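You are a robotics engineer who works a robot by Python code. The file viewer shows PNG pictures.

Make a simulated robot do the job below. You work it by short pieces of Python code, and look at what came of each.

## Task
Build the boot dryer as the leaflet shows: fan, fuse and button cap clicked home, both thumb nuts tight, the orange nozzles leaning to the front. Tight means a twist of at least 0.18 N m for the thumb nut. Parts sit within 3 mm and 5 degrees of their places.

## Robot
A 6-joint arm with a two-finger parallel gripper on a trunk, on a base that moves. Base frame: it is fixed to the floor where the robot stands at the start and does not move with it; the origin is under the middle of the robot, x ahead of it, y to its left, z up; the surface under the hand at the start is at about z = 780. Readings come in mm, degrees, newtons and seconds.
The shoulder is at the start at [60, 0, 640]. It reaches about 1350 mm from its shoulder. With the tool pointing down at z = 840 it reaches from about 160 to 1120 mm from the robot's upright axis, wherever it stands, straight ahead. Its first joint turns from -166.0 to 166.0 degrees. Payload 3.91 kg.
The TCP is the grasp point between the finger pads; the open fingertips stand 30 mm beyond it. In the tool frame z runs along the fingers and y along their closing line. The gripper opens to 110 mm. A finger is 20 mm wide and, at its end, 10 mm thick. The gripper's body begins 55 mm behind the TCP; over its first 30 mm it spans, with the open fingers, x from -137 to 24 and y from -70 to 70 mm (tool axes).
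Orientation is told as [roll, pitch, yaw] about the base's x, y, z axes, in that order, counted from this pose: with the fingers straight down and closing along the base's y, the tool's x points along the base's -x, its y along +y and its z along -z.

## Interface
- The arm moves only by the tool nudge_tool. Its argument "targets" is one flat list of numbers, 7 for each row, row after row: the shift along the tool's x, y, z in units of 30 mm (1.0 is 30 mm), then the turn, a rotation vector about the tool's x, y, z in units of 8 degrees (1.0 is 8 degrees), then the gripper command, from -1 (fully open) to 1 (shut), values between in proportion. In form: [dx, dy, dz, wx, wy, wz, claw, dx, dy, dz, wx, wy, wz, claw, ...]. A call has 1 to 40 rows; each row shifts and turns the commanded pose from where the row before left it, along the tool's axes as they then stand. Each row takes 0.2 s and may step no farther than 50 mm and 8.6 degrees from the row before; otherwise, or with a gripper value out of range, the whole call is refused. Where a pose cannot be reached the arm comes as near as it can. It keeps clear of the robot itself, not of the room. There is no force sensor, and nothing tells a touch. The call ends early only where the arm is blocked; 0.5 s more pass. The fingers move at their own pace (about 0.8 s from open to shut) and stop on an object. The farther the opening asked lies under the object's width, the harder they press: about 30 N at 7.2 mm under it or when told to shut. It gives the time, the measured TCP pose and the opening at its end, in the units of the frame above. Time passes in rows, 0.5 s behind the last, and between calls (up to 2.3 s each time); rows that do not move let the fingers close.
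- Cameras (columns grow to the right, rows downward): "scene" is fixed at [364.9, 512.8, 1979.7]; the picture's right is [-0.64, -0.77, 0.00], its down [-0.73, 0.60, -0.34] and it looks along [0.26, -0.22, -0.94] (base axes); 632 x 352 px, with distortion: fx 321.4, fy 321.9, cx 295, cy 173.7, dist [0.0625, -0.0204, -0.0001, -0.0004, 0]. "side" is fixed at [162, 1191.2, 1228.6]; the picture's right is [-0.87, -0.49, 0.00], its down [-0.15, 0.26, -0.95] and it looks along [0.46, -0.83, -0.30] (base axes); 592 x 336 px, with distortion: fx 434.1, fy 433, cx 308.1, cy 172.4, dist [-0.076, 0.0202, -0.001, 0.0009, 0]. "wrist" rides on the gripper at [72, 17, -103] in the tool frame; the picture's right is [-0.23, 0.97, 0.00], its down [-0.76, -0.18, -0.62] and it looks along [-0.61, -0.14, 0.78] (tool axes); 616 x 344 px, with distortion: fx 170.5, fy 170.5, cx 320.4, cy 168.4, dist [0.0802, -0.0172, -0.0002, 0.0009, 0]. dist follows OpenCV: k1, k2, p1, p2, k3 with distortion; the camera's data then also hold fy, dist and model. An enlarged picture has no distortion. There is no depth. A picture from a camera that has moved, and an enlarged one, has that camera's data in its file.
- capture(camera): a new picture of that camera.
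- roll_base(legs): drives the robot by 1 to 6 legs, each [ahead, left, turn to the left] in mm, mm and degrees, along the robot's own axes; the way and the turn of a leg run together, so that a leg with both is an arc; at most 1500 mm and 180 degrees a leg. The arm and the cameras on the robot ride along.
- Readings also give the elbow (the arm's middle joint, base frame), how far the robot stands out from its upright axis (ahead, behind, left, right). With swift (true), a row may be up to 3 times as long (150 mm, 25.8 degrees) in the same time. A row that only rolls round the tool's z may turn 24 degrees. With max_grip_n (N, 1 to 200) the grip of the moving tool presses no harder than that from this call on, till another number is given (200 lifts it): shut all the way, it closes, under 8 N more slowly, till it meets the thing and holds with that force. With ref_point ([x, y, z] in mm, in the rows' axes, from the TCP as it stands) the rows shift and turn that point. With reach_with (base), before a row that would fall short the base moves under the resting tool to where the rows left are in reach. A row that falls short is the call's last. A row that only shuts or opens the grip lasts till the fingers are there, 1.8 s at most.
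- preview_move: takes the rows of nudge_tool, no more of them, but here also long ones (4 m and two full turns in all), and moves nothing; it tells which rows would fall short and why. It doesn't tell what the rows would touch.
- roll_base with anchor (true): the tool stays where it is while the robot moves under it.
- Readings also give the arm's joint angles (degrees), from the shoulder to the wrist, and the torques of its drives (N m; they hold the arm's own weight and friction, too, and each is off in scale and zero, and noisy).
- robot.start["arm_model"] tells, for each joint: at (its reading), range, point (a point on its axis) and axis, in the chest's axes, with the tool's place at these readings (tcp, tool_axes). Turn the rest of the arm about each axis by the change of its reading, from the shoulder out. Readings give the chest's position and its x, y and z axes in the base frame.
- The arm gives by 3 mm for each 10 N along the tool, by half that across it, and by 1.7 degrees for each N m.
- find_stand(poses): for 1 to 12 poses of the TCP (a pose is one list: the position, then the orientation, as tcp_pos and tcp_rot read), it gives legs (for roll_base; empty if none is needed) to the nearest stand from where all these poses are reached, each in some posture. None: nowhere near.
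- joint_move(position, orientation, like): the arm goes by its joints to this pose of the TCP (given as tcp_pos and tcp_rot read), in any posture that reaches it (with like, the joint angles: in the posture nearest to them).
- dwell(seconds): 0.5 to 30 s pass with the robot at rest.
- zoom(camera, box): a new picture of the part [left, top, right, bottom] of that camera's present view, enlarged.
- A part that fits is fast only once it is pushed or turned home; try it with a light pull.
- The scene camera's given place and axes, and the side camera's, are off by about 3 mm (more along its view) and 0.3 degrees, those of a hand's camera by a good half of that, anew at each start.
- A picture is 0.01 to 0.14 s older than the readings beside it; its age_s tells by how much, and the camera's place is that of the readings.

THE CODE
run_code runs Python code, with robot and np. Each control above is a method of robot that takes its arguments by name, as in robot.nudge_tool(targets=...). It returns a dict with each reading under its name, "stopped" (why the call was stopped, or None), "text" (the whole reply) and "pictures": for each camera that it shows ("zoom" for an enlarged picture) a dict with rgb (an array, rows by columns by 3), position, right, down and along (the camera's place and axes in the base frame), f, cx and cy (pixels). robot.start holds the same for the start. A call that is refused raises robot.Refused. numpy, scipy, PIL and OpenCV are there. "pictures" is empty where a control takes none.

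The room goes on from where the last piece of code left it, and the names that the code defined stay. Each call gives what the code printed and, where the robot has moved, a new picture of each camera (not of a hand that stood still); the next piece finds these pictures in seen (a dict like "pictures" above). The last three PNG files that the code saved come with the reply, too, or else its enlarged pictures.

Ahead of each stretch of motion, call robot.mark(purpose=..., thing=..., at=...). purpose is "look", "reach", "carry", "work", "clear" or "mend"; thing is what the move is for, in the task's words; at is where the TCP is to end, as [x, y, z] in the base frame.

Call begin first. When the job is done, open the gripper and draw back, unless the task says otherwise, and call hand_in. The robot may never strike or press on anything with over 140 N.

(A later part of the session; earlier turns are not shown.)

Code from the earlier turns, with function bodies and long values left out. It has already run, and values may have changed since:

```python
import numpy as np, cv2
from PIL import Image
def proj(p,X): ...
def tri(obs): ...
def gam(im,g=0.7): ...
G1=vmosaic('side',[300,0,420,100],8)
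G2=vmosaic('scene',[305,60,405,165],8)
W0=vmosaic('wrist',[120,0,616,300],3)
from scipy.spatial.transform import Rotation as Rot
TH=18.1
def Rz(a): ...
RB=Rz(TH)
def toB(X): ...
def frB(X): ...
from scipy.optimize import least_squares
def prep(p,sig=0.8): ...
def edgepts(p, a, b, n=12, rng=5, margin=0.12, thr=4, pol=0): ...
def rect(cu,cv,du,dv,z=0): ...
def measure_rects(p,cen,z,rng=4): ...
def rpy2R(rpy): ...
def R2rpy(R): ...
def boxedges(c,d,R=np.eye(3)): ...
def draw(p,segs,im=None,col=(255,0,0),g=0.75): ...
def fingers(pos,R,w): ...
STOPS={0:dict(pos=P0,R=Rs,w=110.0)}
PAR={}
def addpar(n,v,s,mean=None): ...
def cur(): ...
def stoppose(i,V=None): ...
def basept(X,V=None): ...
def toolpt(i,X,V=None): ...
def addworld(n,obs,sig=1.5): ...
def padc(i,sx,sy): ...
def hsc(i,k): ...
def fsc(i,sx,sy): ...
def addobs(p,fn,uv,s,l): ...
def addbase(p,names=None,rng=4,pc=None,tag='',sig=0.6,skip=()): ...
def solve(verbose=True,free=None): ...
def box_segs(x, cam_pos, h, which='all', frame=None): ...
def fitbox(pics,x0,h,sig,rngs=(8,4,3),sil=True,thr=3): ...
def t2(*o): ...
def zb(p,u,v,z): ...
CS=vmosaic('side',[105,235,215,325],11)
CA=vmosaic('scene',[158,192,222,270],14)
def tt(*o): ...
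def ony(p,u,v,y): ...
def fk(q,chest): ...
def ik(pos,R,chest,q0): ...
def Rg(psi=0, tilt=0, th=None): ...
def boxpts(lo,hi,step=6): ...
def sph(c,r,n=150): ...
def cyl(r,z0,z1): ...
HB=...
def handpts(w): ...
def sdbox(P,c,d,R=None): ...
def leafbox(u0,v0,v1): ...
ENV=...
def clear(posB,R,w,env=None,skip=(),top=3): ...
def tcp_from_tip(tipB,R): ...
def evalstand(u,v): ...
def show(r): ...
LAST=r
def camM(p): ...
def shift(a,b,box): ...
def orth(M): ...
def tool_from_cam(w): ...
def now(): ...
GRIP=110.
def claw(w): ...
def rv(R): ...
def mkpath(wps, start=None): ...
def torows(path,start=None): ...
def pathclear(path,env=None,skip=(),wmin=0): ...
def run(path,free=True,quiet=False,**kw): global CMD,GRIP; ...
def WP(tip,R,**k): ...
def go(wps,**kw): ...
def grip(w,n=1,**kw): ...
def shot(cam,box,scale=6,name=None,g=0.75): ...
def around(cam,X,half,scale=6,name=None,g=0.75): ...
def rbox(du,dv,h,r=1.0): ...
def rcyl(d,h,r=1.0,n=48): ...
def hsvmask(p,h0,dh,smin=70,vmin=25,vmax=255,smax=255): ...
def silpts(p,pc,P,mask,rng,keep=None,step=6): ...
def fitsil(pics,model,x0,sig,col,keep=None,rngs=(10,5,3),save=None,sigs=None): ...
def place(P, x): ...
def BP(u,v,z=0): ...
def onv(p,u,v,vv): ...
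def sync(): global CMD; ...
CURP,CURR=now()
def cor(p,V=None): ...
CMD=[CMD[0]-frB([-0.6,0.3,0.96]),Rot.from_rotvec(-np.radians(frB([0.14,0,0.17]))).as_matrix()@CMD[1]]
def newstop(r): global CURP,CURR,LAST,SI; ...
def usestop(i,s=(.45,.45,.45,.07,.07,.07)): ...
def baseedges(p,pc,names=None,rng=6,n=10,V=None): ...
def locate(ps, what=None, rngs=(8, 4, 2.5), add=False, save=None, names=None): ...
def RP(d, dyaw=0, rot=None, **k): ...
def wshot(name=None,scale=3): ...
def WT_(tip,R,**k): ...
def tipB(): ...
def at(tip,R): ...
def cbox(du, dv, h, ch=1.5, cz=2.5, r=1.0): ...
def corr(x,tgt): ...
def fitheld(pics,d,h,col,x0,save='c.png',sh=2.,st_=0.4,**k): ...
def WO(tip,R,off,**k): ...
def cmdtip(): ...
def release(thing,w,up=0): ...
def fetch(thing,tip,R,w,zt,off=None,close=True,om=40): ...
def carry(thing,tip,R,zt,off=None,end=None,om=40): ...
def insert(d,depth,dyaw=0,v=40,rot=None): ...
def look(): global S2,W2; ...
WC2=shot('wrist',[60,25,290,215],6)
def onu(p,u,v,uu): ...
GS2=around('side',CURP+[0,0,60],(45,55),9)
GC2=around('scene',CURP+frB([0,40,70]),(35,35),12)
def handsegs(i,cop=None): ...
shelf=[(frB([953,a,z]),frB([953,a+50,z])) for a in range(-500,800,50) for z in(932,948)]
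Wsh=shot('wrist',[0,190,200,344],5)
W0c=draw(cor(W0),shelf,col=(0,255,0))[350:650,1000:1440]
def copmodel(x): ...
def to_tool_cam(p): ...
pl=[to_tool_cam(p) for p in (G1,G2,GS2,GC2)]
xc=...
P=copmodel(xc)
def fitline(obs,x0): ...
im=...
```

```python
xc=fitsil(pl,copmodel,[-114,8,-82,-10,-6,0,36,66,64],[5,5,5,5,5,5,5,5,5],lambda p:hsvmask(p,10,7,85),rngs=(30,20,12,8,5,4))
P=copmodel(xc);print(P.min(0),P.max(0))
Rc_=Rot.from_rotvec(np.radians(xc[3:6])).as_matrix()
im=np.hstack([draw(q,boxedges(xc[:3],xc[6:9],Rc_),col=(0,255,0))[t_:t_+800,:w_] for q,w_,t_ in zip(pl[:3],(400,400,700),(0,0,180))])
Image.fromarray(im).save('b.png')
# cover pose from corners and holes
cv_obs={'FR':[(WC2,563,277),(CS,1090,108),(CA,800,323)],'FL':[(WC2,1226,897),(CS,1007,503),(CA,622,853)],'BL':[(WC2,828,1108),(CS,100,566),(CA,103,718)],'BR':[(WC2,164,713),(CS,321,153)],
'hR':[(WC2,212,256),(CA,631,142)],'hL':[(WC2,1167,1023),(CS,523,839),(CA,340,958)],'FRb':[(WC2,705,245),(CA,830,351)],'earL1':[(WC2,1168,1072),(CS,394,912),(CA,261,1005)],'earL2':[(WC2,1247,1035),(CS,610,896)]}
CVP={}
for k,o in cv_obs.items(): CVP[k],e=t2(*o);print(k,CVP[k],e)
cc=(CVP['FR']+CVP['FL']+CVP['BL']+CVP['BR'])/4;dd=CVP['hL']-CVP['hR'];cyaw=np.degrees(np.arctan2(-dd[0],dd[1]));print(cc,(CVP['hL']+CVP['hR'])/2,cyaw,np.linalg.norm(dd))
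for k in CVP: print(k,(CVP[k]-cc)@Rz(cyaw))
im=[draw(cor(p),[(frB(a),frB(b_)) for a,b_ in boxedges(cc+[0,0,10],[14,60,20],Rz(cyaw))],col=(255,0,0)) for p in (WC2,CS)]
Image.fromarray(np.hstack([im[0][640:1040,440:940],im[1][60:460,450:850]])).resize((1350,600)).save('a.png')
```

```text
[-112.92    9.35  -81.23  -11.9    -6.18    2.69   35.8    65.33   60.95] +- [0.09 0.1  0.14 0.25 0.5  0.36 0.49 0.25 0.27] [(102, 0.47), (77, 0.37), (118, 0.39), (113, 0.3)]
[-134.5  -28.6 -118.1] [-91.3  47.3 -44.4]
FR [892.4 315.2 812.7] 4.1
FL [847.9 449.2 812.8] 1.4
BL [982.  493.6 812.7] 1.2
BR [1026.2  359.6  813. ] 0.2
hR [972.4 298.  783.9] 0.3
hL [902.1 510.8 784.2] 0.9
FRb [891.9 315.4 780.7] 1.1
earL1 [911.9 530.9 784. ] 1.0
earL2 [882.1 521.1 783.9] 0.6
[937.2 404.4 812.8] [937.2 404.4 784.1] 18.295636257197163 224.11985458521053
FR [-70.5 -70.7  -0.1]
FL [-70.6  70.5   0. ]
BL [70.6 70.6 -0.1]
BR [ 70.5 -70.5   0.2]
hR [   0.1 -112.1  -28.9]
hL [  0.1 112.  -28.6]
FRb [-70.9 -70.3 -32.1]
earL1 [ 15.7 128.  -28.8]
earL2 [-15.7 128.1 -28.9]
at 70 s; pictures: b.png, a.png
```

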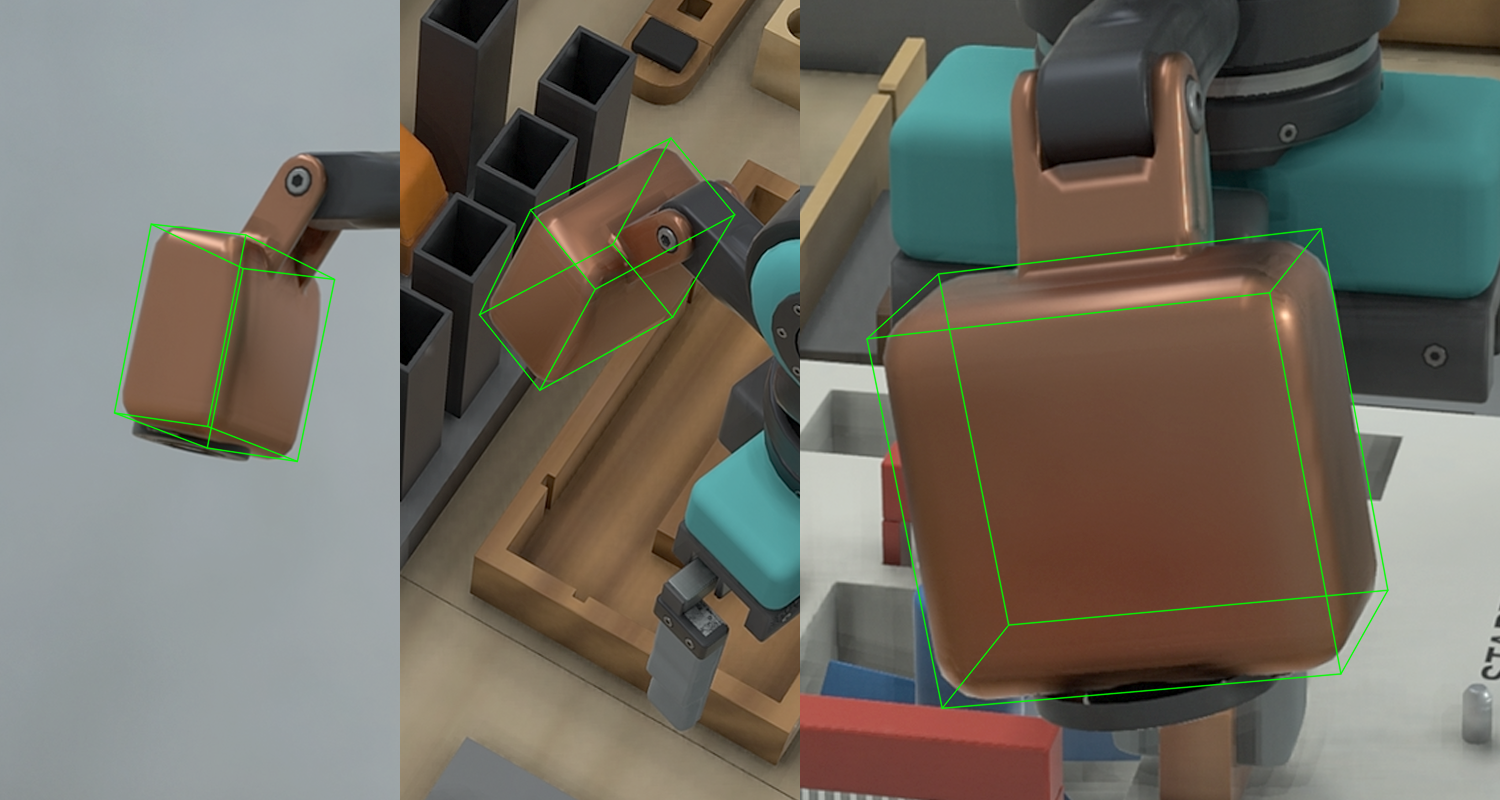

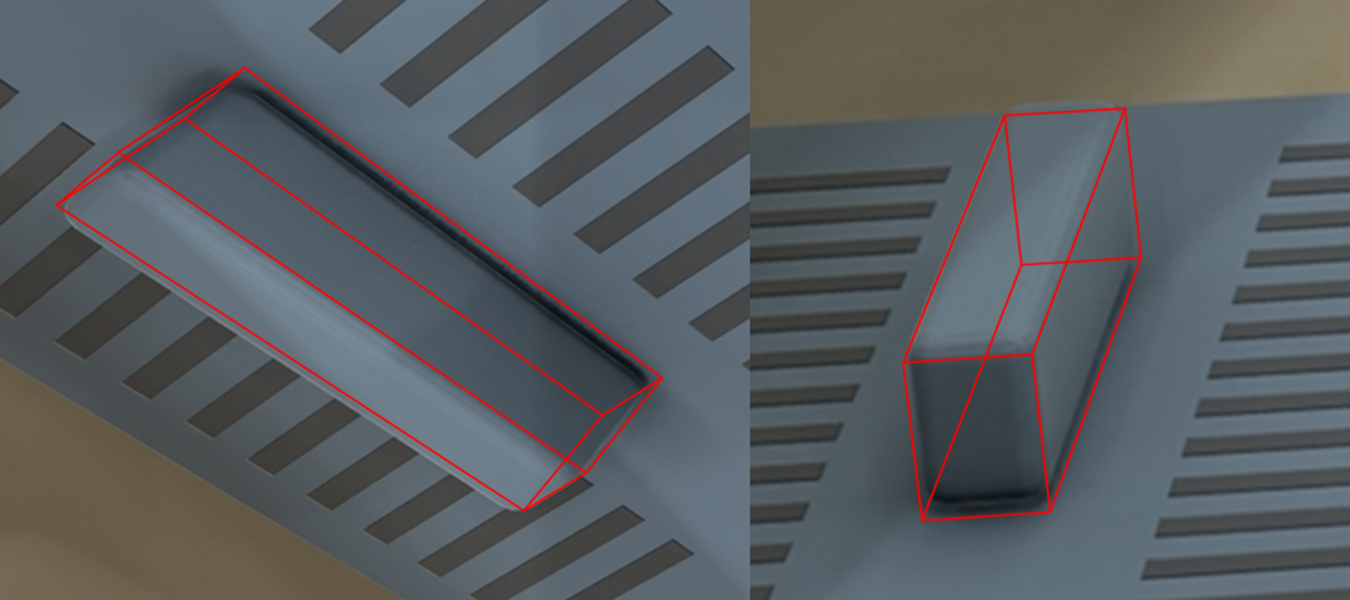

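```python
cp=boxpts(-xc[6:9]/2,xc[6:9]/2,6);lens=cyl(20,xc[8]/2,xc[8]/2+4)
HB['copper']=xc[:3]+np.vstack([cp,lens])@Rc_.T
HB['housing']=boxpts([-23.7,-55,-103],[23.7,55,-55])
HB['cam']=np.vstack([sph([81,19,-114],21),sph([80,20,-135],5,20)])
ENV['shelf']=([1101,0,942.3],[298,3000,16],Rz(-0.23)*1.0)
ENV['shelf']=(np.array([952.5,400,942.3])+Rz(-0.23)@[149,0,0],[298,3000,16],Rz(-0.23))
ENV['base']=([689.85,395.4,811.5],[230,300,61],Rz(-0.25))
E1={k:ENV[k] for k in('bench','shelf','leaf1','leaf3','leg2','base','slats')}
E1['yel']=([759.8,395,854],[10,84,24],None);E1['redR']=([705,339.3,854],[64,12,24],None);E1['redL']=([705,451.3,854],[64,12,24],None);E1['studR']=([704.4,283.4,850],[6,6,18],None);E1['studL']=([705.3,507.4,850],[6,6,18],None)
E1['cover']=([937.2,404.4,797],[141,141,32],Rz(18.3))
res=[]
for psi in(18.3,198.3,108.3,-71.7):
    ends=psi in(18.3,198.3)
    for tilt in list(np.arange(-60,61,2.5)):
        R=Rg(psi,tilt);s,c=abs(np.sin(np.radians(tilt))),np.cos(np.radians(tilt));RBt=RB.T@R
        lean=-RBt[:,2].copy();lean[2]=0
        if np.linalg.norm(lean)<1e-6 or lean[0]>0: continue
        lean/=np.linalg.norm(lean)
        for dz in(0,3,6):
          for al in((0,3) if ends else (0,10,18)):
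            zt=812.8+2+10*s+dz;tip=np.array([937.2,404.4,zt])+lean*(al-max(0,828-zt)*s/c*0.8)
            cl=clear(tip-30*RBt[:,2],R,70 if ends else 26,E1,skip=[('fingers','cover')],top=2)
            res.append((cl[0][0],psi,tilt,dz,al,tip.round(1),cl))
res.sort(key=lambda r:-r[0])
for psi in(18.3,198.3,108.3,-71.7):
    for r in [r for r in res if r[1]==psi][:7]: print(r)
```

```text
(-2.7, 18.3, np.float64(45.0), 6, 0, array([937.3, 404.4, 827.9]), [(-2.7, 'cam', 'yel'), (-2.0, 'copper', 'shelf')])
(-3.2, 18.3, np.float64(42.5), 6, 0, array([937.5, 404.5, 827.6]), [(-3.2, 'copper', 'shelf'), (1.8, 'cam', 'yel')])
(-3.2, 18.3, np.float64(42.5), 6, 3, array([934.7, 403.6, 827.6]), [(-3.2, 'copper', 'shelf'), (-0.4, 'cam', 'yel')])
(-4.1, 18.3, np.float64(45.0), 6, 3, array([934.4, 403.5, 827.9]), [(-4.1, 'cam', 'yel'), (-2.0, 'copper', 'shelf')])
(-4.1, 18.3, np.float64(47.5), 6, 0, array([937.2, 404.4, 828.2]), [(-4.1, 'cam', 'yel'), (-0.9, 'copper', 'shelf')])
(-4.3, 18.3, np.float64(47.5), 3, 0, array([939.5, 405.2, 825.2]), [(-4.3, 'cam', 'yel'), (-3.3, 'copper', 'shelf')])
(-4.3, 18.3, np.float64(50.0), 6, 3, array([934.4, 403.5, 828.5]), [(-4.3, 'cam', 'yel'), (-3.9, 'cam', 'base')])
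(9.2, 198.3, np.float64(-17.5), 6, 3, array([935.4, 403.8, 823.8]), [(9.2, 'housing', 'shelf'), (14.4, 'cam', 'shelf')])
(8.9, 198.3, np.float64(-17.5), 3, 3, array([936.1, 404. , 820.8]), [(8.9, 'housing', 'shelf'), (11.4, 'cam', 'shelf')])
(8.7, 198.3, np.float64(-20.0), 6, 0, array([938.2, 404.7, 824.2]), [(8.7, 'copper', 'base'), (10.5, 'housing', 'shelf')])
(8.7, 198.3, np.float64(-20.0), 6, 3, array([935.4, 403.8, 824.2]), [(8.7, 'copper', 'base'), (13.0, 'housing', 'shelf')])
(8.4, 198.3, np.float64(-17.5), 0, 3, array([936.8, 404.3, 817.8]), [(8.4, 'cam', 'shelf'), (8.9, 'copper', 'base')])
(6.8, 198.3, np.float64(-17.5), 0, 0, array([939.6, 405.2, 817.8]), [(6.8, 'housing', 'shelf'), (8.4, 'cam', 'shelf')])
(6.5, 198.3, np.float64(-17.5), 6, 0, array([938.2, 404.7, 823.8]), [(6.5, 'housing', 'shelf'), (14.4, 'cam', 'shelf')])
(0.5, 108.3, np.float64(-45.0), 0, 0, array([938.7, 399.7, 821.9]), [(0.5, 'copper', 'bench'), (1.6, 'housing', 'shelf')])
(0.5, 108.3, np.float64(-45.0), 0, 10, array([935.6, 409.2, 821.9]), [(0.5, 'copper', 'bench'), (1.6, 'housing', 'shelf')])
(0.5, 108.3, np.float64(-45.0), 0, 18, array([933.1, 416.8, 821.9]), [(0.5, 'copper', 'bench'), (1.6, 'housing', 'shelf')])
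(-1.2, 108.3, np.float64(-47.5), 6, 0, array([937.2, 404.4, 828.2]), [(-1.2, 'housing', 'shelf'), (0.1, 'copper', 'bench')])
(-1.2, 108.3, np.float64(-47.5), 6, 10, array([934.1, 413.9, 828.2]), [(-1.2, 'housing', 'shelf'), (0.1, 'copper', 'bench')])
(-1.2, 108.3, np.float64(-47.5), 6, 18, array([931.5, 421.5, 828.2]), [(-1.2, 'housing', 'shelf'), (0.1, 'copper', 'bench')])
(-1.3, 108.3, np.float64(-42.5), 0, 0, array([938.7, 399.9, 821.6]), [(-1.3, 'housing', 'shelf'), (5.9, 'flange', 'shelf')])
(4.4, -71.7, np.float64(60.0), 6, 18, array([931.5, 421.5, 829.5]), [(4.4, 'copper', 'shelf'), (13.0, 'housing', 'leg2')])
(4.2, -71.7, np.float64(57.5), 6, 18, array([931.5, 421.5, 829.2]), [(4.2, 'copper', 'shelf'), (13.0, 'housing', 'leg2')])
(3.7, -71.7, np.float64(60.0), 6, 10, array([934.1, 413.9, 829.5]), [(3.7, 'copper', 'shelf'), (13.0, 'housing', 'leg2')])
(3.6, -71.7, np.float64(55.0), 6, 18, array([931.5, 421.5, 829. ]), [(3.6, 'copper', 'shelf'), (9.6, 'housing', 'shelf')])
(3.0, -71.7, np.float64(57.5), 6, 10, array([934.1, 413.9, 829.2]), [(3.0, 'copper', 'shelf'), (13.0, 'housing', 'leg2')])
(2.6, -71.7, np.float64(52.5), 6, 18, array([931.5, 421.5, 828.7]), [(2.6, 'copper', 'shelf'), (5.8, 'housing', 'shelf')])
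(2.5, -71.7, np.float64(55.0), 6, 10, array([934.1, 413.9, 829. ]), [(2.5, 'copper', 'shelf'), (9.6, 'housing', 'shelf')])
at 70 s; pictures: none, as the robot has not moved
```

```python
Rcv=Rg(198.3,-18);axB=toB(Rcv[:,2]);gt=np.array([936.6,404.2,820.3])
OFFB=np.array([-0.7,0.2,1.2])
t=cmdtip()
def wps_cover():
    return [WP([t[0],t[1],892],CMD[1],v=150,b=1),WO(gt-axB*105,Rcv,OFFB,v=200,b=1,w=74),WO(gt-axB*26,Rcv,OFFB,v=90)]
g0=GRIP;GRIP=28.;path=mkpath(wps_cover());GRIP=g0
E2=dict(E1);E2['handle']=([937.2,404.4,824],[14,60,22],Rz(18.3))
print(len(path),pathclear(path,E2))
p2=mkpath([WO(gt,Rcv,OFFB,v=50,w=74)],start=[path[-1][0],path[-1][1]]);print(pathclear(p2,E1,wmin=74))
CH=(np.array(LAST['chest position']),np.array(LAST['chest axes']).T)
q=np.array(LAST['joint angles'])
for p,R,w in path+p2: q,e=ik(p,R,CH,q)
print(q,e)
print(robot.preview_move(targets=[float(x) for x in torows(path+p2).ravel()])['text'])
```

```text
22 [(9.2, 'housing', 'shelf'), (10.9, 'fingers', 'handle'), (15.6, 'fingers', 'redL'), (19.4, 'copper', 'yel')]
[(3.0, 'fingers', 'cover'), (8.9, 'copper', 'base'), (9.2, 'housing', 'shelf'), (9.9, 'cam', 'shelf')]
[ -49.2   16.1    0.    95.    -5.    51.4 -164.6] 2.8473152036310646e-13
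every row is in reach
at 70 s; pictures: scene, wrist, side
```

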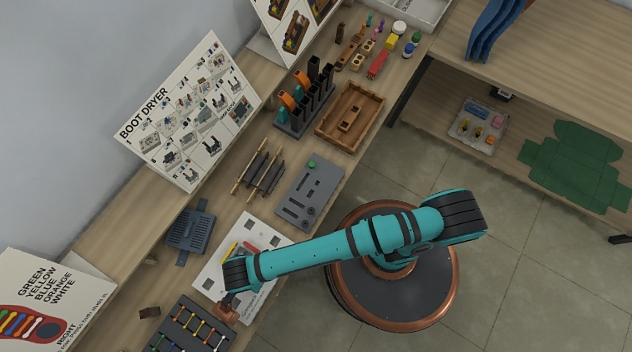

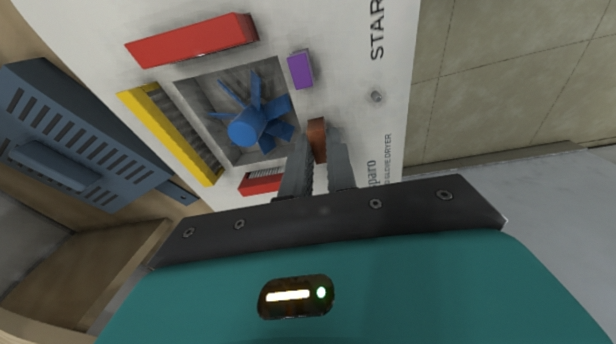

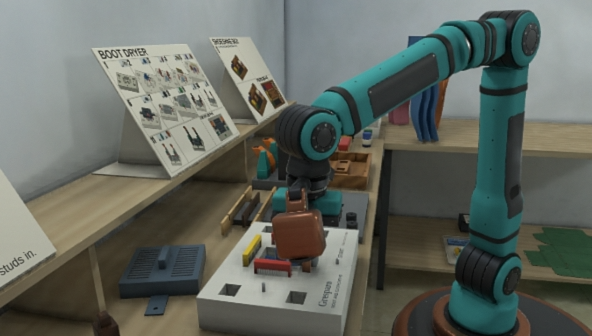

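```python
release('brown block',28)
t=cmdtip()
robot.mark(purpose='reach',thing='cover',at=at(gt,Rcv))
path=mkpath([WP([t[0],t[1],895],CMD[1],v=150,b=1),WO(gt-axB*105-[12,0,0],Rcv,OFFB,v=200,b=0.7,w=74),WO(gt-axB*26-[2,0,0],Rcv,OFFB,v=80)])
print(pathclear(path,E2))
run(path)
SC1=around('side',frB([900,404,890]),(75,65),7,'a.png')
WC3=wshot('b.png')
CC1=around('scene',frB([930,404,900]),(40,40),10,'c.png')
```

```text
t 70.4 rows 1 stopped None | tipB [650.94 419.78 848.1 ]  err(B) [ 0.38 -0.02  0.4 ] rot err [0.08 0.17 0.25] w 27.7
[(11.1, 'housing', 'shelf'), (11.7, 'fingers', 'handle'), (15.6, 'fingers', 'redL'), (17.7, 'copper', 'yel')]
t 76.3 rows 24 stopped None | tipB [928.6  401.84 846.67]  err(B) [0.89 0.46 2.84] rot err [-0.16 -0.08 -0.11] w 74.5
   q [-49.6, 14.1, 0.0, 94.5, -5.3, 53.8, -164.2] tau [-0.36, -39.81, 1.08, -20.88, 0.37, -0.15, -0.18]
at 76 s; pictures: scene, wrist, side, a.png, b.png, c.png
```

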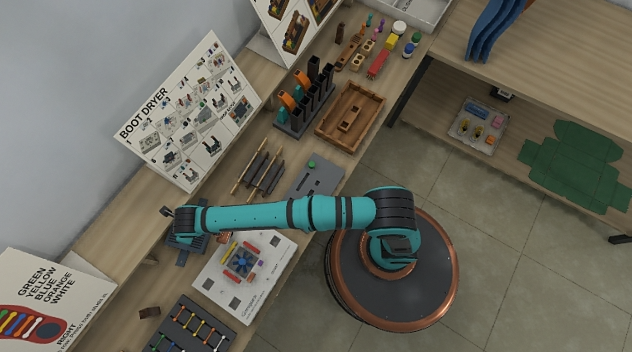

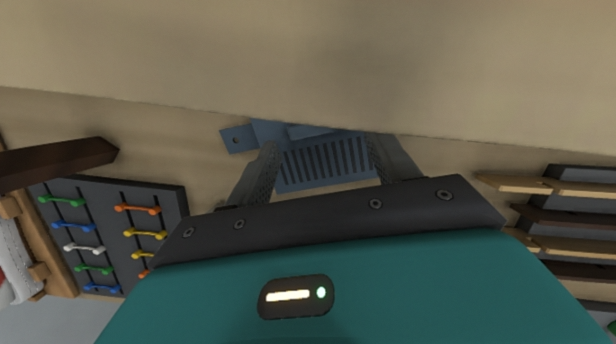

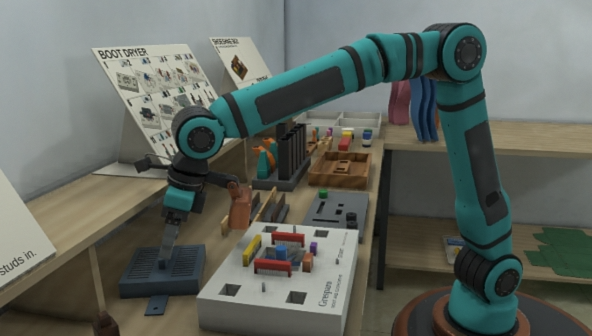

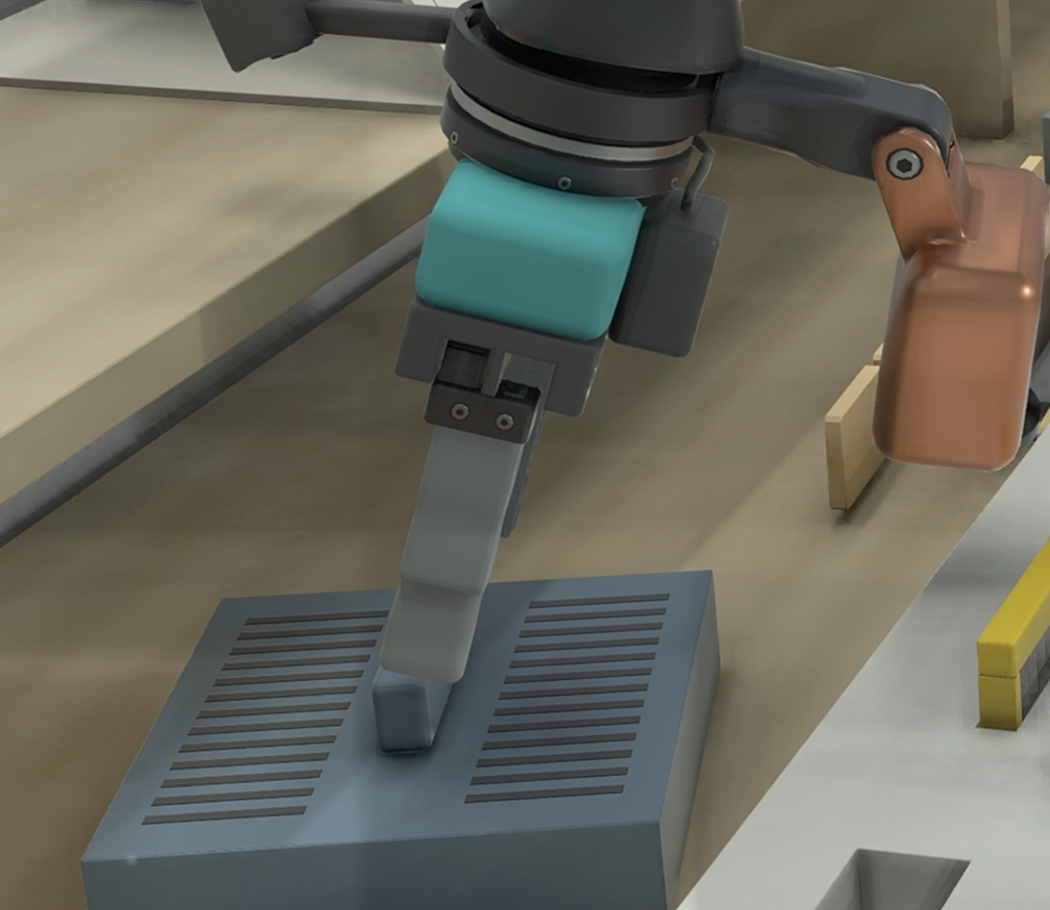

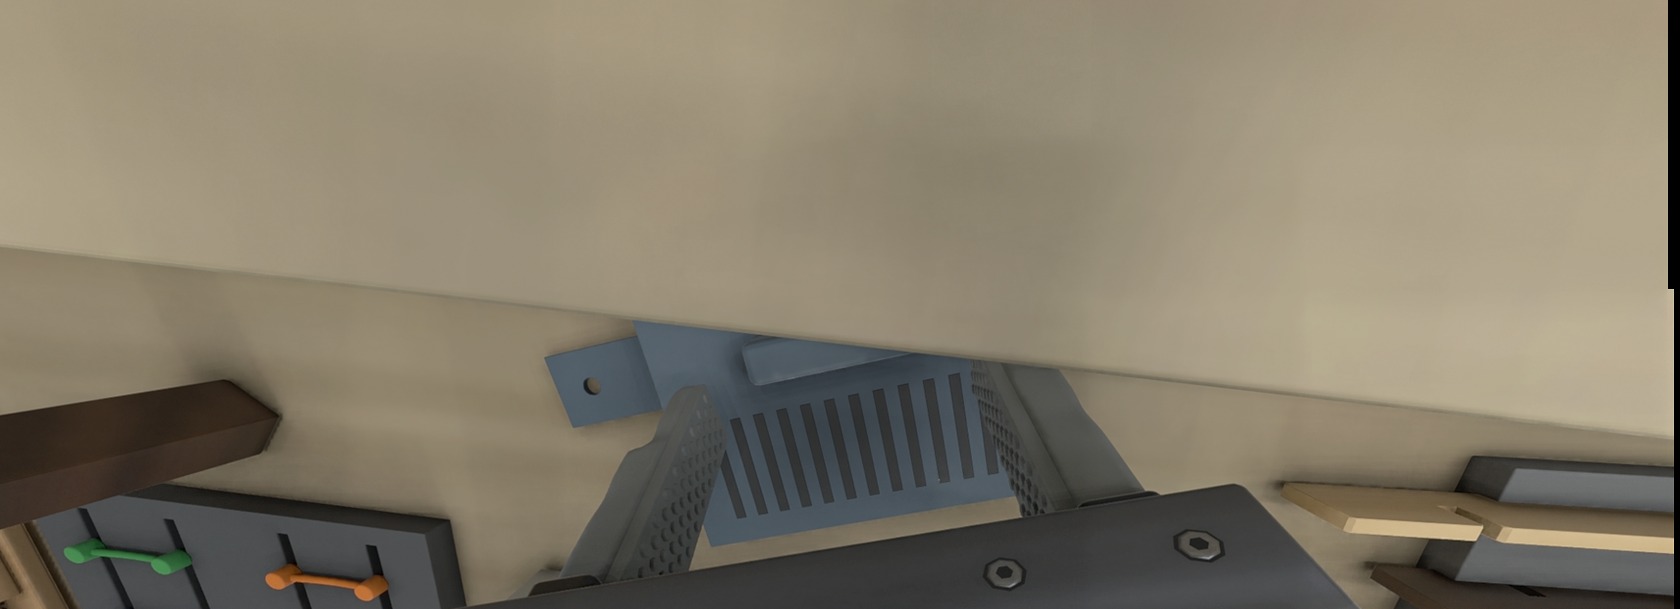

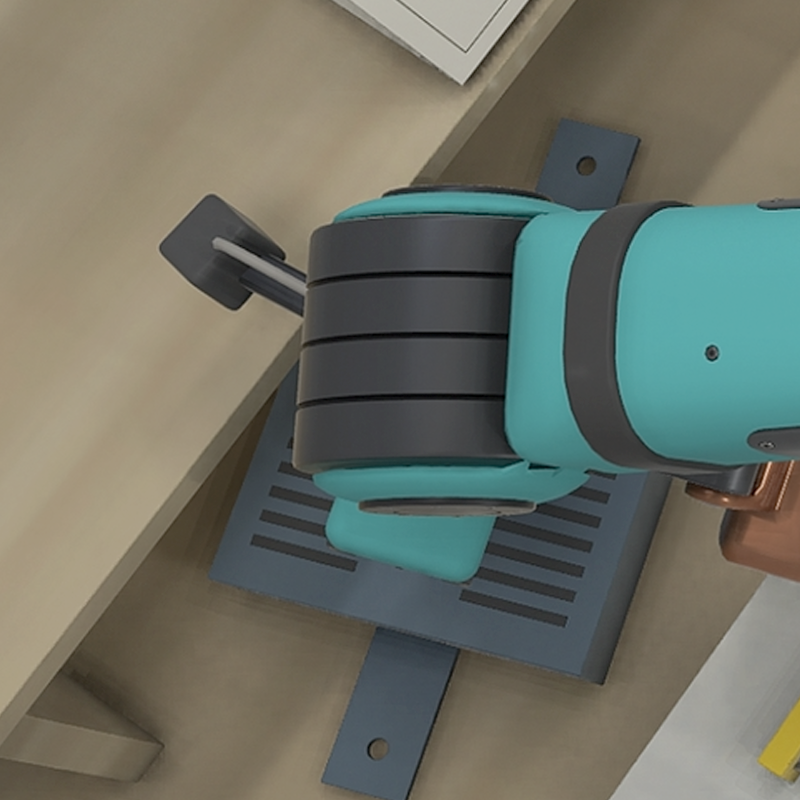

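```python
def locate_pts(i,obs):
    usestop(i);k='stop%d'%i;x0=PAR[k][1];sg=PAR[k][2]*1.5
    def res(x):
        V=cur();V[k]=x
        return np.concatenate([(x-x0)/sg]+[(proj(cor(p,V),fn(V))-np.array(uv))/s for p,fn,uv,s in obs])
    s=least_squares(res,PAR[k][0]);PAR[k][0]=s.x;tp,R=stoppose(i);c=STOPS[i]['cmd']
    off=toB(tp+30*R[:,2]-c[0]-30*c[1][:,2])
    with np.printoptions(precision=2): print('seen tip',toB(tp+30*R[:,2]),'minus cmd',off,'res',s.fun[6:])
    return off
K=lambda X:(lambda V:frB(X))
off=locate_pts(SI,[(SC1,fsc(SI,1,-1),(460,411),1),(SC1,fsc(SI,-1,-1),(505,421),1),(WC3,K(CVP['hL']),(592,386),1),(WC3,K(CVP['earL1']),(545,357),1),(WC3,K(CVP['earL2']),(573,428),1),(WC3,K(CVP['FL']),(712,547),1)])
tp,R=stoppose(SI);print(clear(toB(tp),R,74,E1))
print([zb(WC3,u,v,950.2) for u,v in[(0,244),(800,338),(1660,435)]])
```

```text
seen tip [927.48 402.01 846.08] minus cmd [-0.19  0.54  2.25] res [ 0.07 -0.37 -0.28 -0.08  0.17  0.24 -0.72  0.83  0.22 -0.19  0.25 -0.22]
[(11.2, 'housing', 'shelf'), (18.8, 'copper', 'yel'), (23.2, 'fingers', 'shelf')]
[array([953.7, 472.1, 950.2]), array([953.4, 400.6, 950.2]), array([953.4, 329.8, 950.2])]
at 76 s; pictures: none, as the robot has not moved
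```

```python
go([WO(gt,Rcv,off,v=50)]);grip(0)
SC2=around('side',frB([900,404,870]),(75,65),7,'a.png')
WC4=wshot('b.png')
```

```text
t 77.7 rows 5 stopped None | tipB [936.71 403.24 819.78]  err(B) [-0.12 -0.3   1.73] rot err [-0.19 -0.06 -0.17] w 74.5
   q [-49.3, 15.5, 0.0, 95.4, -5.4, 51.5, -164.2] tau [-0.41, -41.52, 0.33, -20.21, 0.32, -0.3, -0.1]
t 78.7 rows 1 stopped None | tipB [937.24 403.33 820.1 ]  err(B) [ 0.46 -0.22  2.06] rot err [-0.19  0.03 -0.11] w 59.3
   q [-49.3, 15.6, 0.0, 95.3, -5.3, 51.6, -164.3] tau [0.03, -41.53, 0.37, -20.36, 0.18, -0.24, 0.01]
at 79 s; pictures: scene, wrist, side, a.png, b.png
```

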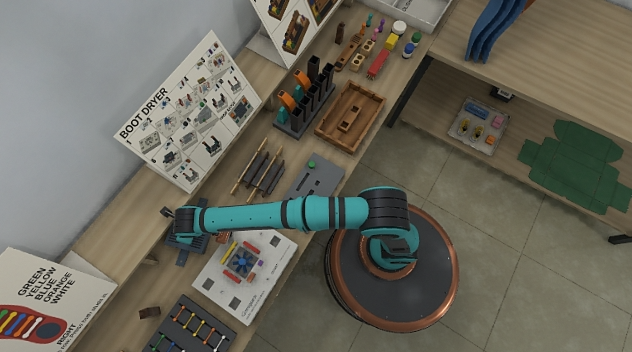

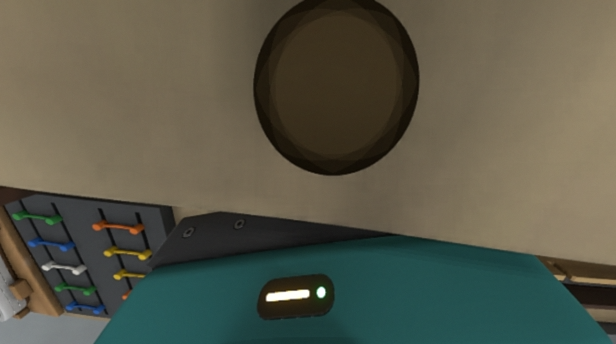

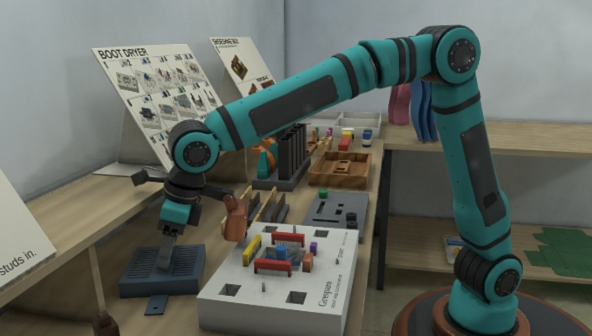

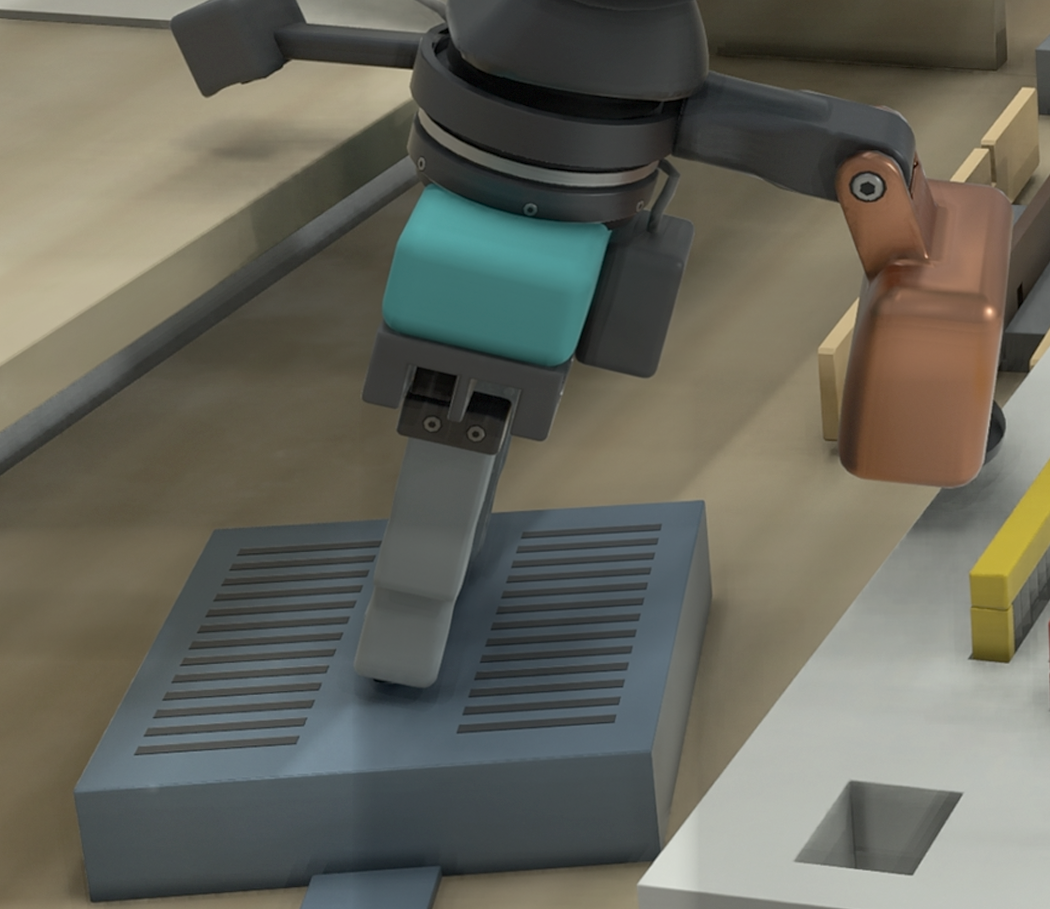

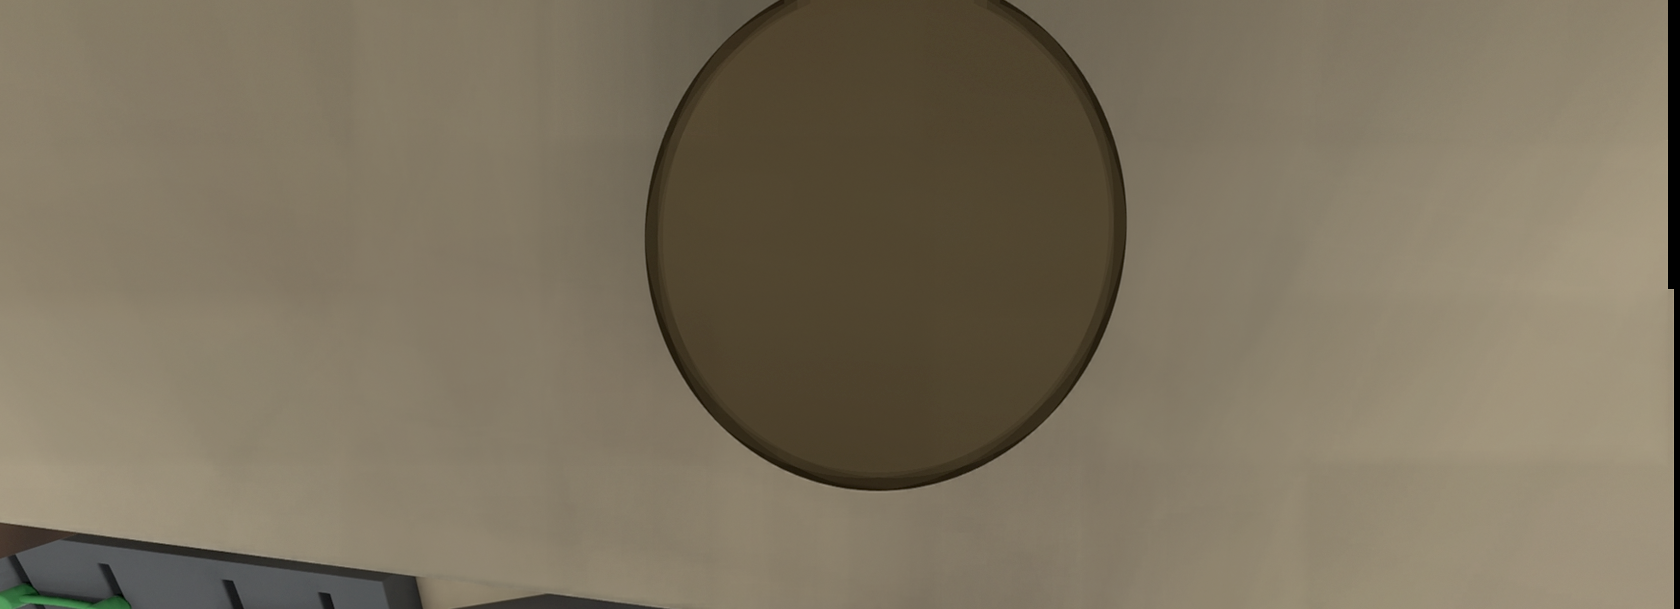

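```python
tp0=tcp_from_tip(gt,Rcv)
CVpts=np.vstack([boxpts([-70.6,-70.6,-32],[70.6,70.6,0],8),boxpts([-16,-128,-32],[16,128,-29],8),boxpts([-7,-30,0],[7,30,22],8)])
HB['COVER']=(frB(cc+CVpts@Rz(cyaw).T)-tp0)@Rcv
b=BP(15,0);byaw=PAR['base'][0][3]-TH
Rput=Rz(byaw-cyaw)@Rcv;rel=Rz(byaw-cyaw)@(gt-cc)
hov=np.array([b[0],b[1],869+32])+rel
robot.mark(purpose='carry',thing='cover',at=at(hov-[0,0,27],Rput))
path=mkpath([WO(gt-axB*102-[4,0,0],Rcv,off,v=90,b=0.8),WO(hov+[0,0,10],Rput,OFFB,v=150,b=0.8),WO(hov,Rput,OFFB,v=40)])
E3={k:v for k,v in E1.items() if k not in('cover','bench')}
print(pathclear(path,E3,wmin=60),pathclear(path[:-3],E3,wmin=60))
print([toB(p+30*R_[:,2]).round() for p,R_,w in path])
run(path);HB.pop('COVER')
W1=wshot('a.png')
S1=around('side',basept([15,0,25]),(75,55),8,'b.png')
```

```text
[(1.8, 'COVER', 'redL'), (1.8, 'COVER', 'redR'), (1.8, 'COVER', 'yel'), (8.8, 'COVER', 'studL')] [(10.2, 'housing', 'shelf'), (10.4, 'COVER', 'yel'), (10.7, 'COVER', 'redL'), (10.9, 'COVER', 'redR')]
[array([936., 403., 822.]), array([932., 402., 832.]), array([926., 401., 848.]), array([920., 399., 865.]), array([915., 397., 881.]), array([909., 396., 897.]), array([902., 394., 910.]), array([886., 394., 915.]), array([860., 394., 916.]), array([831., 394., 916.]), array([802., 394., 916.]), array([773., 395., 917.]), array([744., 395., 917.]), array([719., 395., 917.]), array([707., 395., 917.]), array([705., 395., 911.]), array([705., 395., 907.])]
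t 82.5 rows 17 stopped None | tipB [705.24 394.62 909.27]  err(B) [ 0.23 -0.6   1.96] rot err [ 0.12 -0.1   0.22] w 59.3
   q [-63.2, -3.1, 0.0, 108.5, -14.5, 62.3, -129.3] tau [0.12, -23.45, 0.57, -21.33, 0.25, -0.22, -0.18]
at 83 s; pictures: scene, wrist, side, a.png, b.png
```

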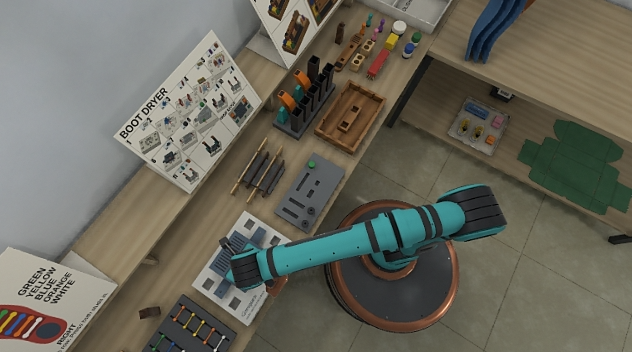

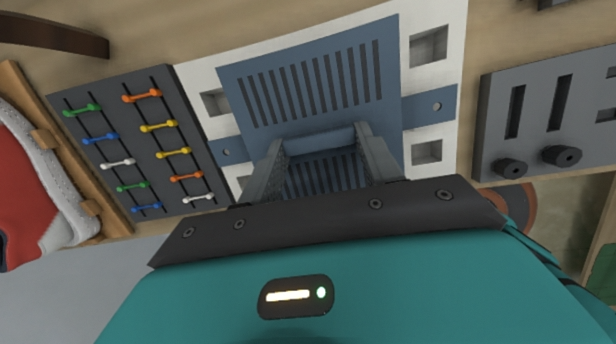

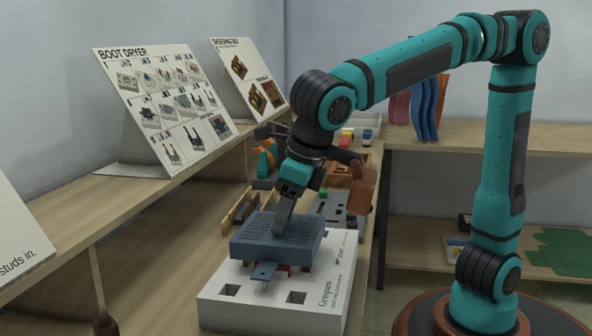

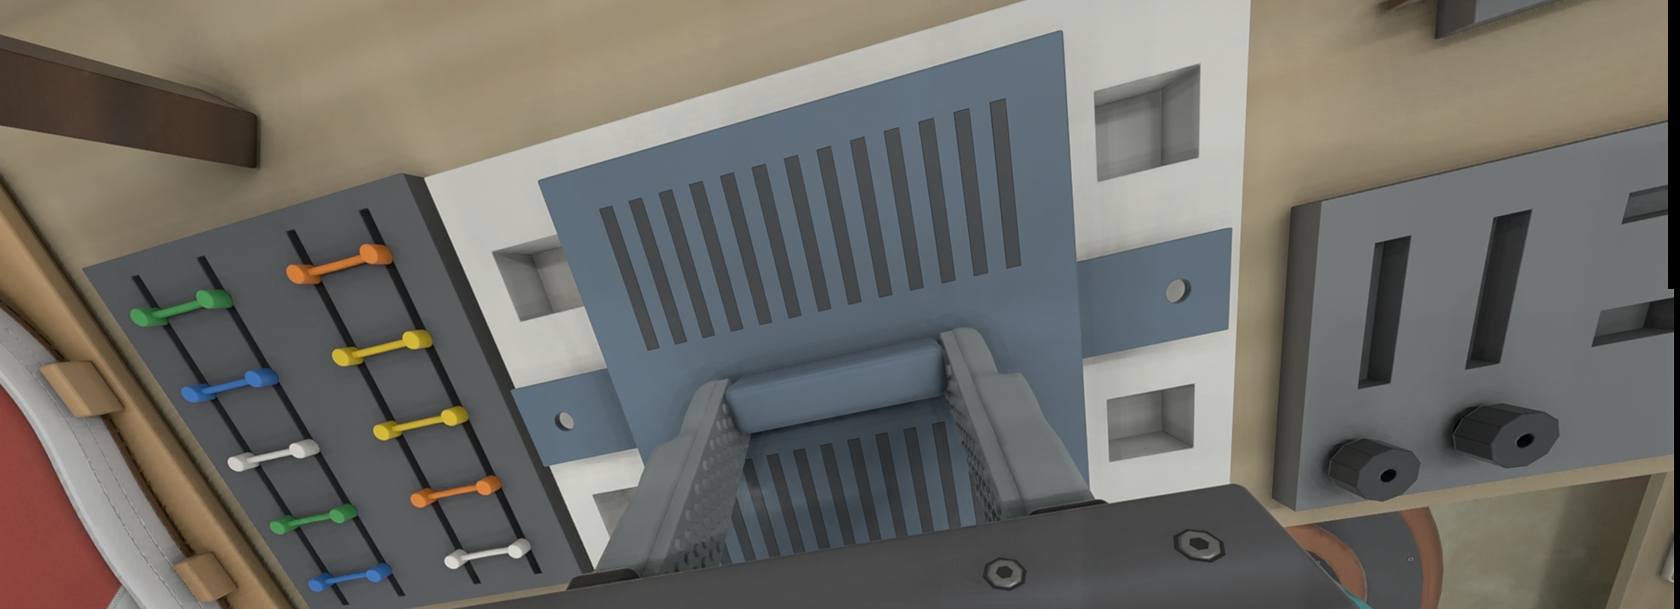

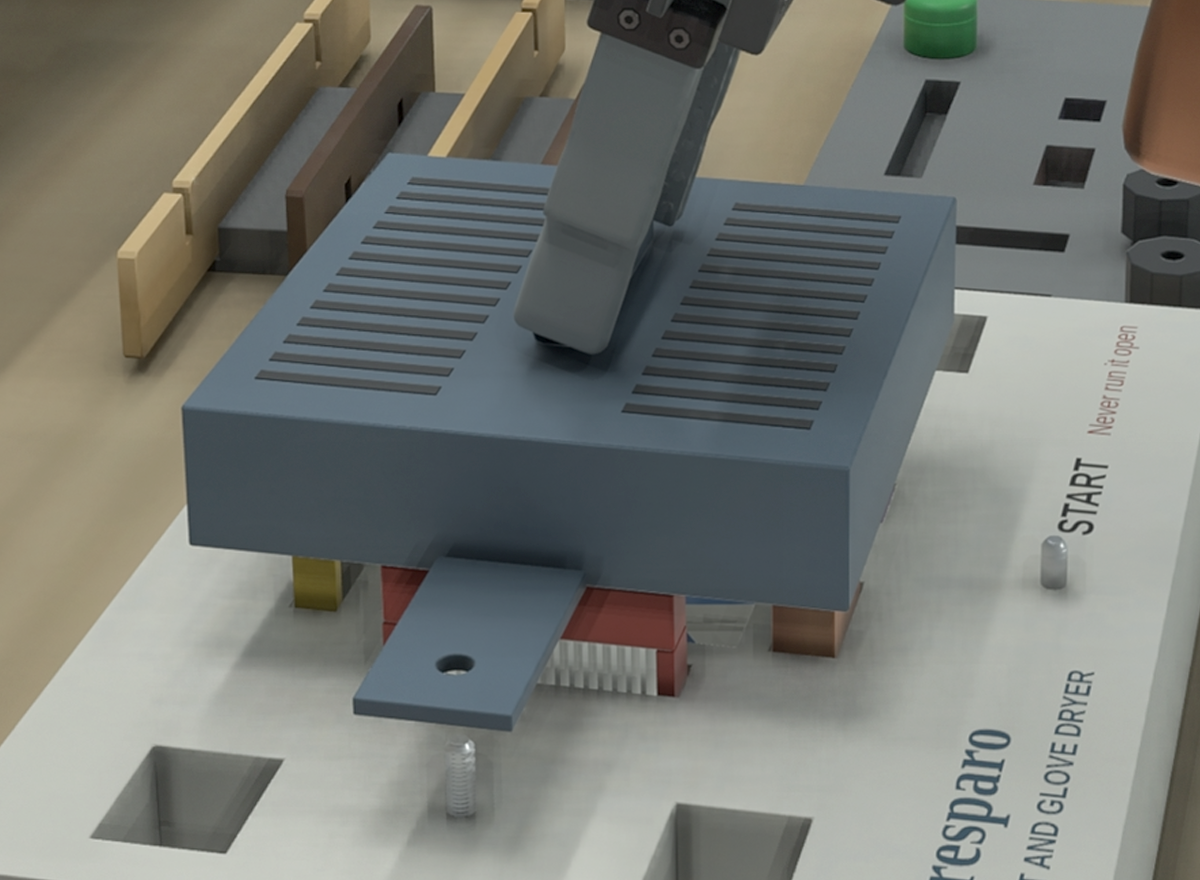

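```python
W1=wshot();locate(W1)
S1=around('side',basept([15,0,25]),(75,55),8);locate(S1,'base')
def fitsegs(groups,x0,sig,rngs=(8,5,3,2.5),save=None,thr=3):
    # groups: list of (picture,[model segments]); pose x as in place()
    x0=np.array(x0,float);x=x0.copy();sig=np.array(sig,float)
    for rng in rngs:
        E=[]
        for p,segs in groups:
            pc=cor(p)
            for s in segs:
                s=np.array(s,float);W_=place(s,x);q=proj(pc,W_);e=edgepts(p,q[0],q[1],rng=rng,n=12,margin=0.12,thr=thr)
                if len(e)>=3: E.append((p,pc,s,e,np.linalg.norm(W_.mean(0)-pc['position'])/pc['f']))
        def raw(x):
            r=[]
            for p,pc,s,e,sc in E:
                q=proj(pc,place(s,x));d=q[1]-q[0];d/=np.linalg.norm(d);r.append((e-q[0])@np.array([-d[1],d[0]])*sc)
            return r
        def res(x): return np.concatenate([(x-x0)/sig]+[np.sign(r)*np.sqrt(np.log1p((r/0.25)**2))*0.25/0.15/np.sqrt(len(r)/2) for r in raw(x)])
        s_=least_squares(res,x,x_scale=sig);x=s_.x
    with np.printoptions(precision=2): print(x,'+-',np.sqrt(np.diag(np.linalg.inv(s_.jac.T@s_.jac))),'\n  res',np.array([np.median(r) for r in raw(x)]))
    if save:
        for (p,segs),f in zip(groups,save):
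            im=draw(cor(p),[place(np.array(s,float),x) for s in segs])
            for pp,pc,s,e,sc in E:
                if pp is p:
                    for a in e: cv2.circle(im,(int(round(a[0])),int(round(a[1]))),1,(0,255,0),-1)
            Image.fromarray(im).save(f)
    return x
h_=70.6
sw=[[[h_,-h_,32],[h_,h_,32]],[[h_,-h_,32],[-30,-h_,32]],[[h_,h_,32],[0,h_,32]],[[15.8,-128,3],[-15.8,-128,3]],[[15.8,128,3],[-15.8,128,3]],[[15.8,-128,3],[15.8,-92,3]],[[-15.8,-128,3],[-15.8,-92,3]],[[15.8,128,3],[15.8,98,3]],[[-15.8,128,3],[-15.8,98,3]]]
ss_=[[[h_,-h_,32],[h_,h_,32]],[[h_,h_,32],[-h_,h_,32]],[[h_,h_,32],[h_,h_,0]],[[-h_,h_,0],[-20,h_,0]],[[h_,h_,0],[20,h_,0]],[[-h_,h_,0],[-h_,-h_,0]],[[-h_,-h_,0],[-h_,-h_,32]],[[-h_,-h_,32],[-20,-h_,32]],[[15.8,128,0],[-15.8,128,0]],[[15.8,128,3],[15.8,75,3]]]
xcv=fitsegs([(W1,sw),(S1,ss_)],[b[0],b[1],869.5,byaw,0,0],[3,3,3,2,2,2],save=['a.png','b.png'])
for s in(-112,112): print('hole',toB(place(np.array([[0,s,0.]]),xcv))[0],'stud',BP(15,s))
print('hole check',proj(cor(W1),place(np.array([[0,-112,3.],[0,112,3.]]),xcv)),proj(cor(S1),place(np.array([[0,112,3.]]),xcv)))
```

```text
stop39 [-1.25 -0.49  0.77 -0.1  -0.12 -0.06] +- [0.14 0.18 0.07 0.06 0.06 0.02] n 197 med 0.17
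  seen tip [703.95 394.46 910.05]  minus cmd [-1.01 -0.66  2.75] [-0.01 -0.19  0.16]
base [689.9  395.3  841.98  17.86] +- [0.04 0.11 0.05 0.02] n 121 med 0.34
[705.72 394.82 870.91  -0.14   0.16  -0.33] +- [0.04 0.05 0.07 0.03 0.04 0.1 ] 
  res [ 0.03 -0.18  0.04  0.21 -0.12  0.44 -0.09 -0.05  0.36  0.29 -0.04  0.07 -0.23  0.29  0.33  0.36  0.46 -0.08 -0.12]
hole [705.4 282.8 870.6] stud [704.3 283.3 842. ]
hole [706.  506.8 871.2] stud [705.3 507.3 842. ]
hole check [[1177.8  290.7]
 [ 563.3  420.7]] [[453.6 666.4]]
at 83 s; pictures: a.png, b.png
```

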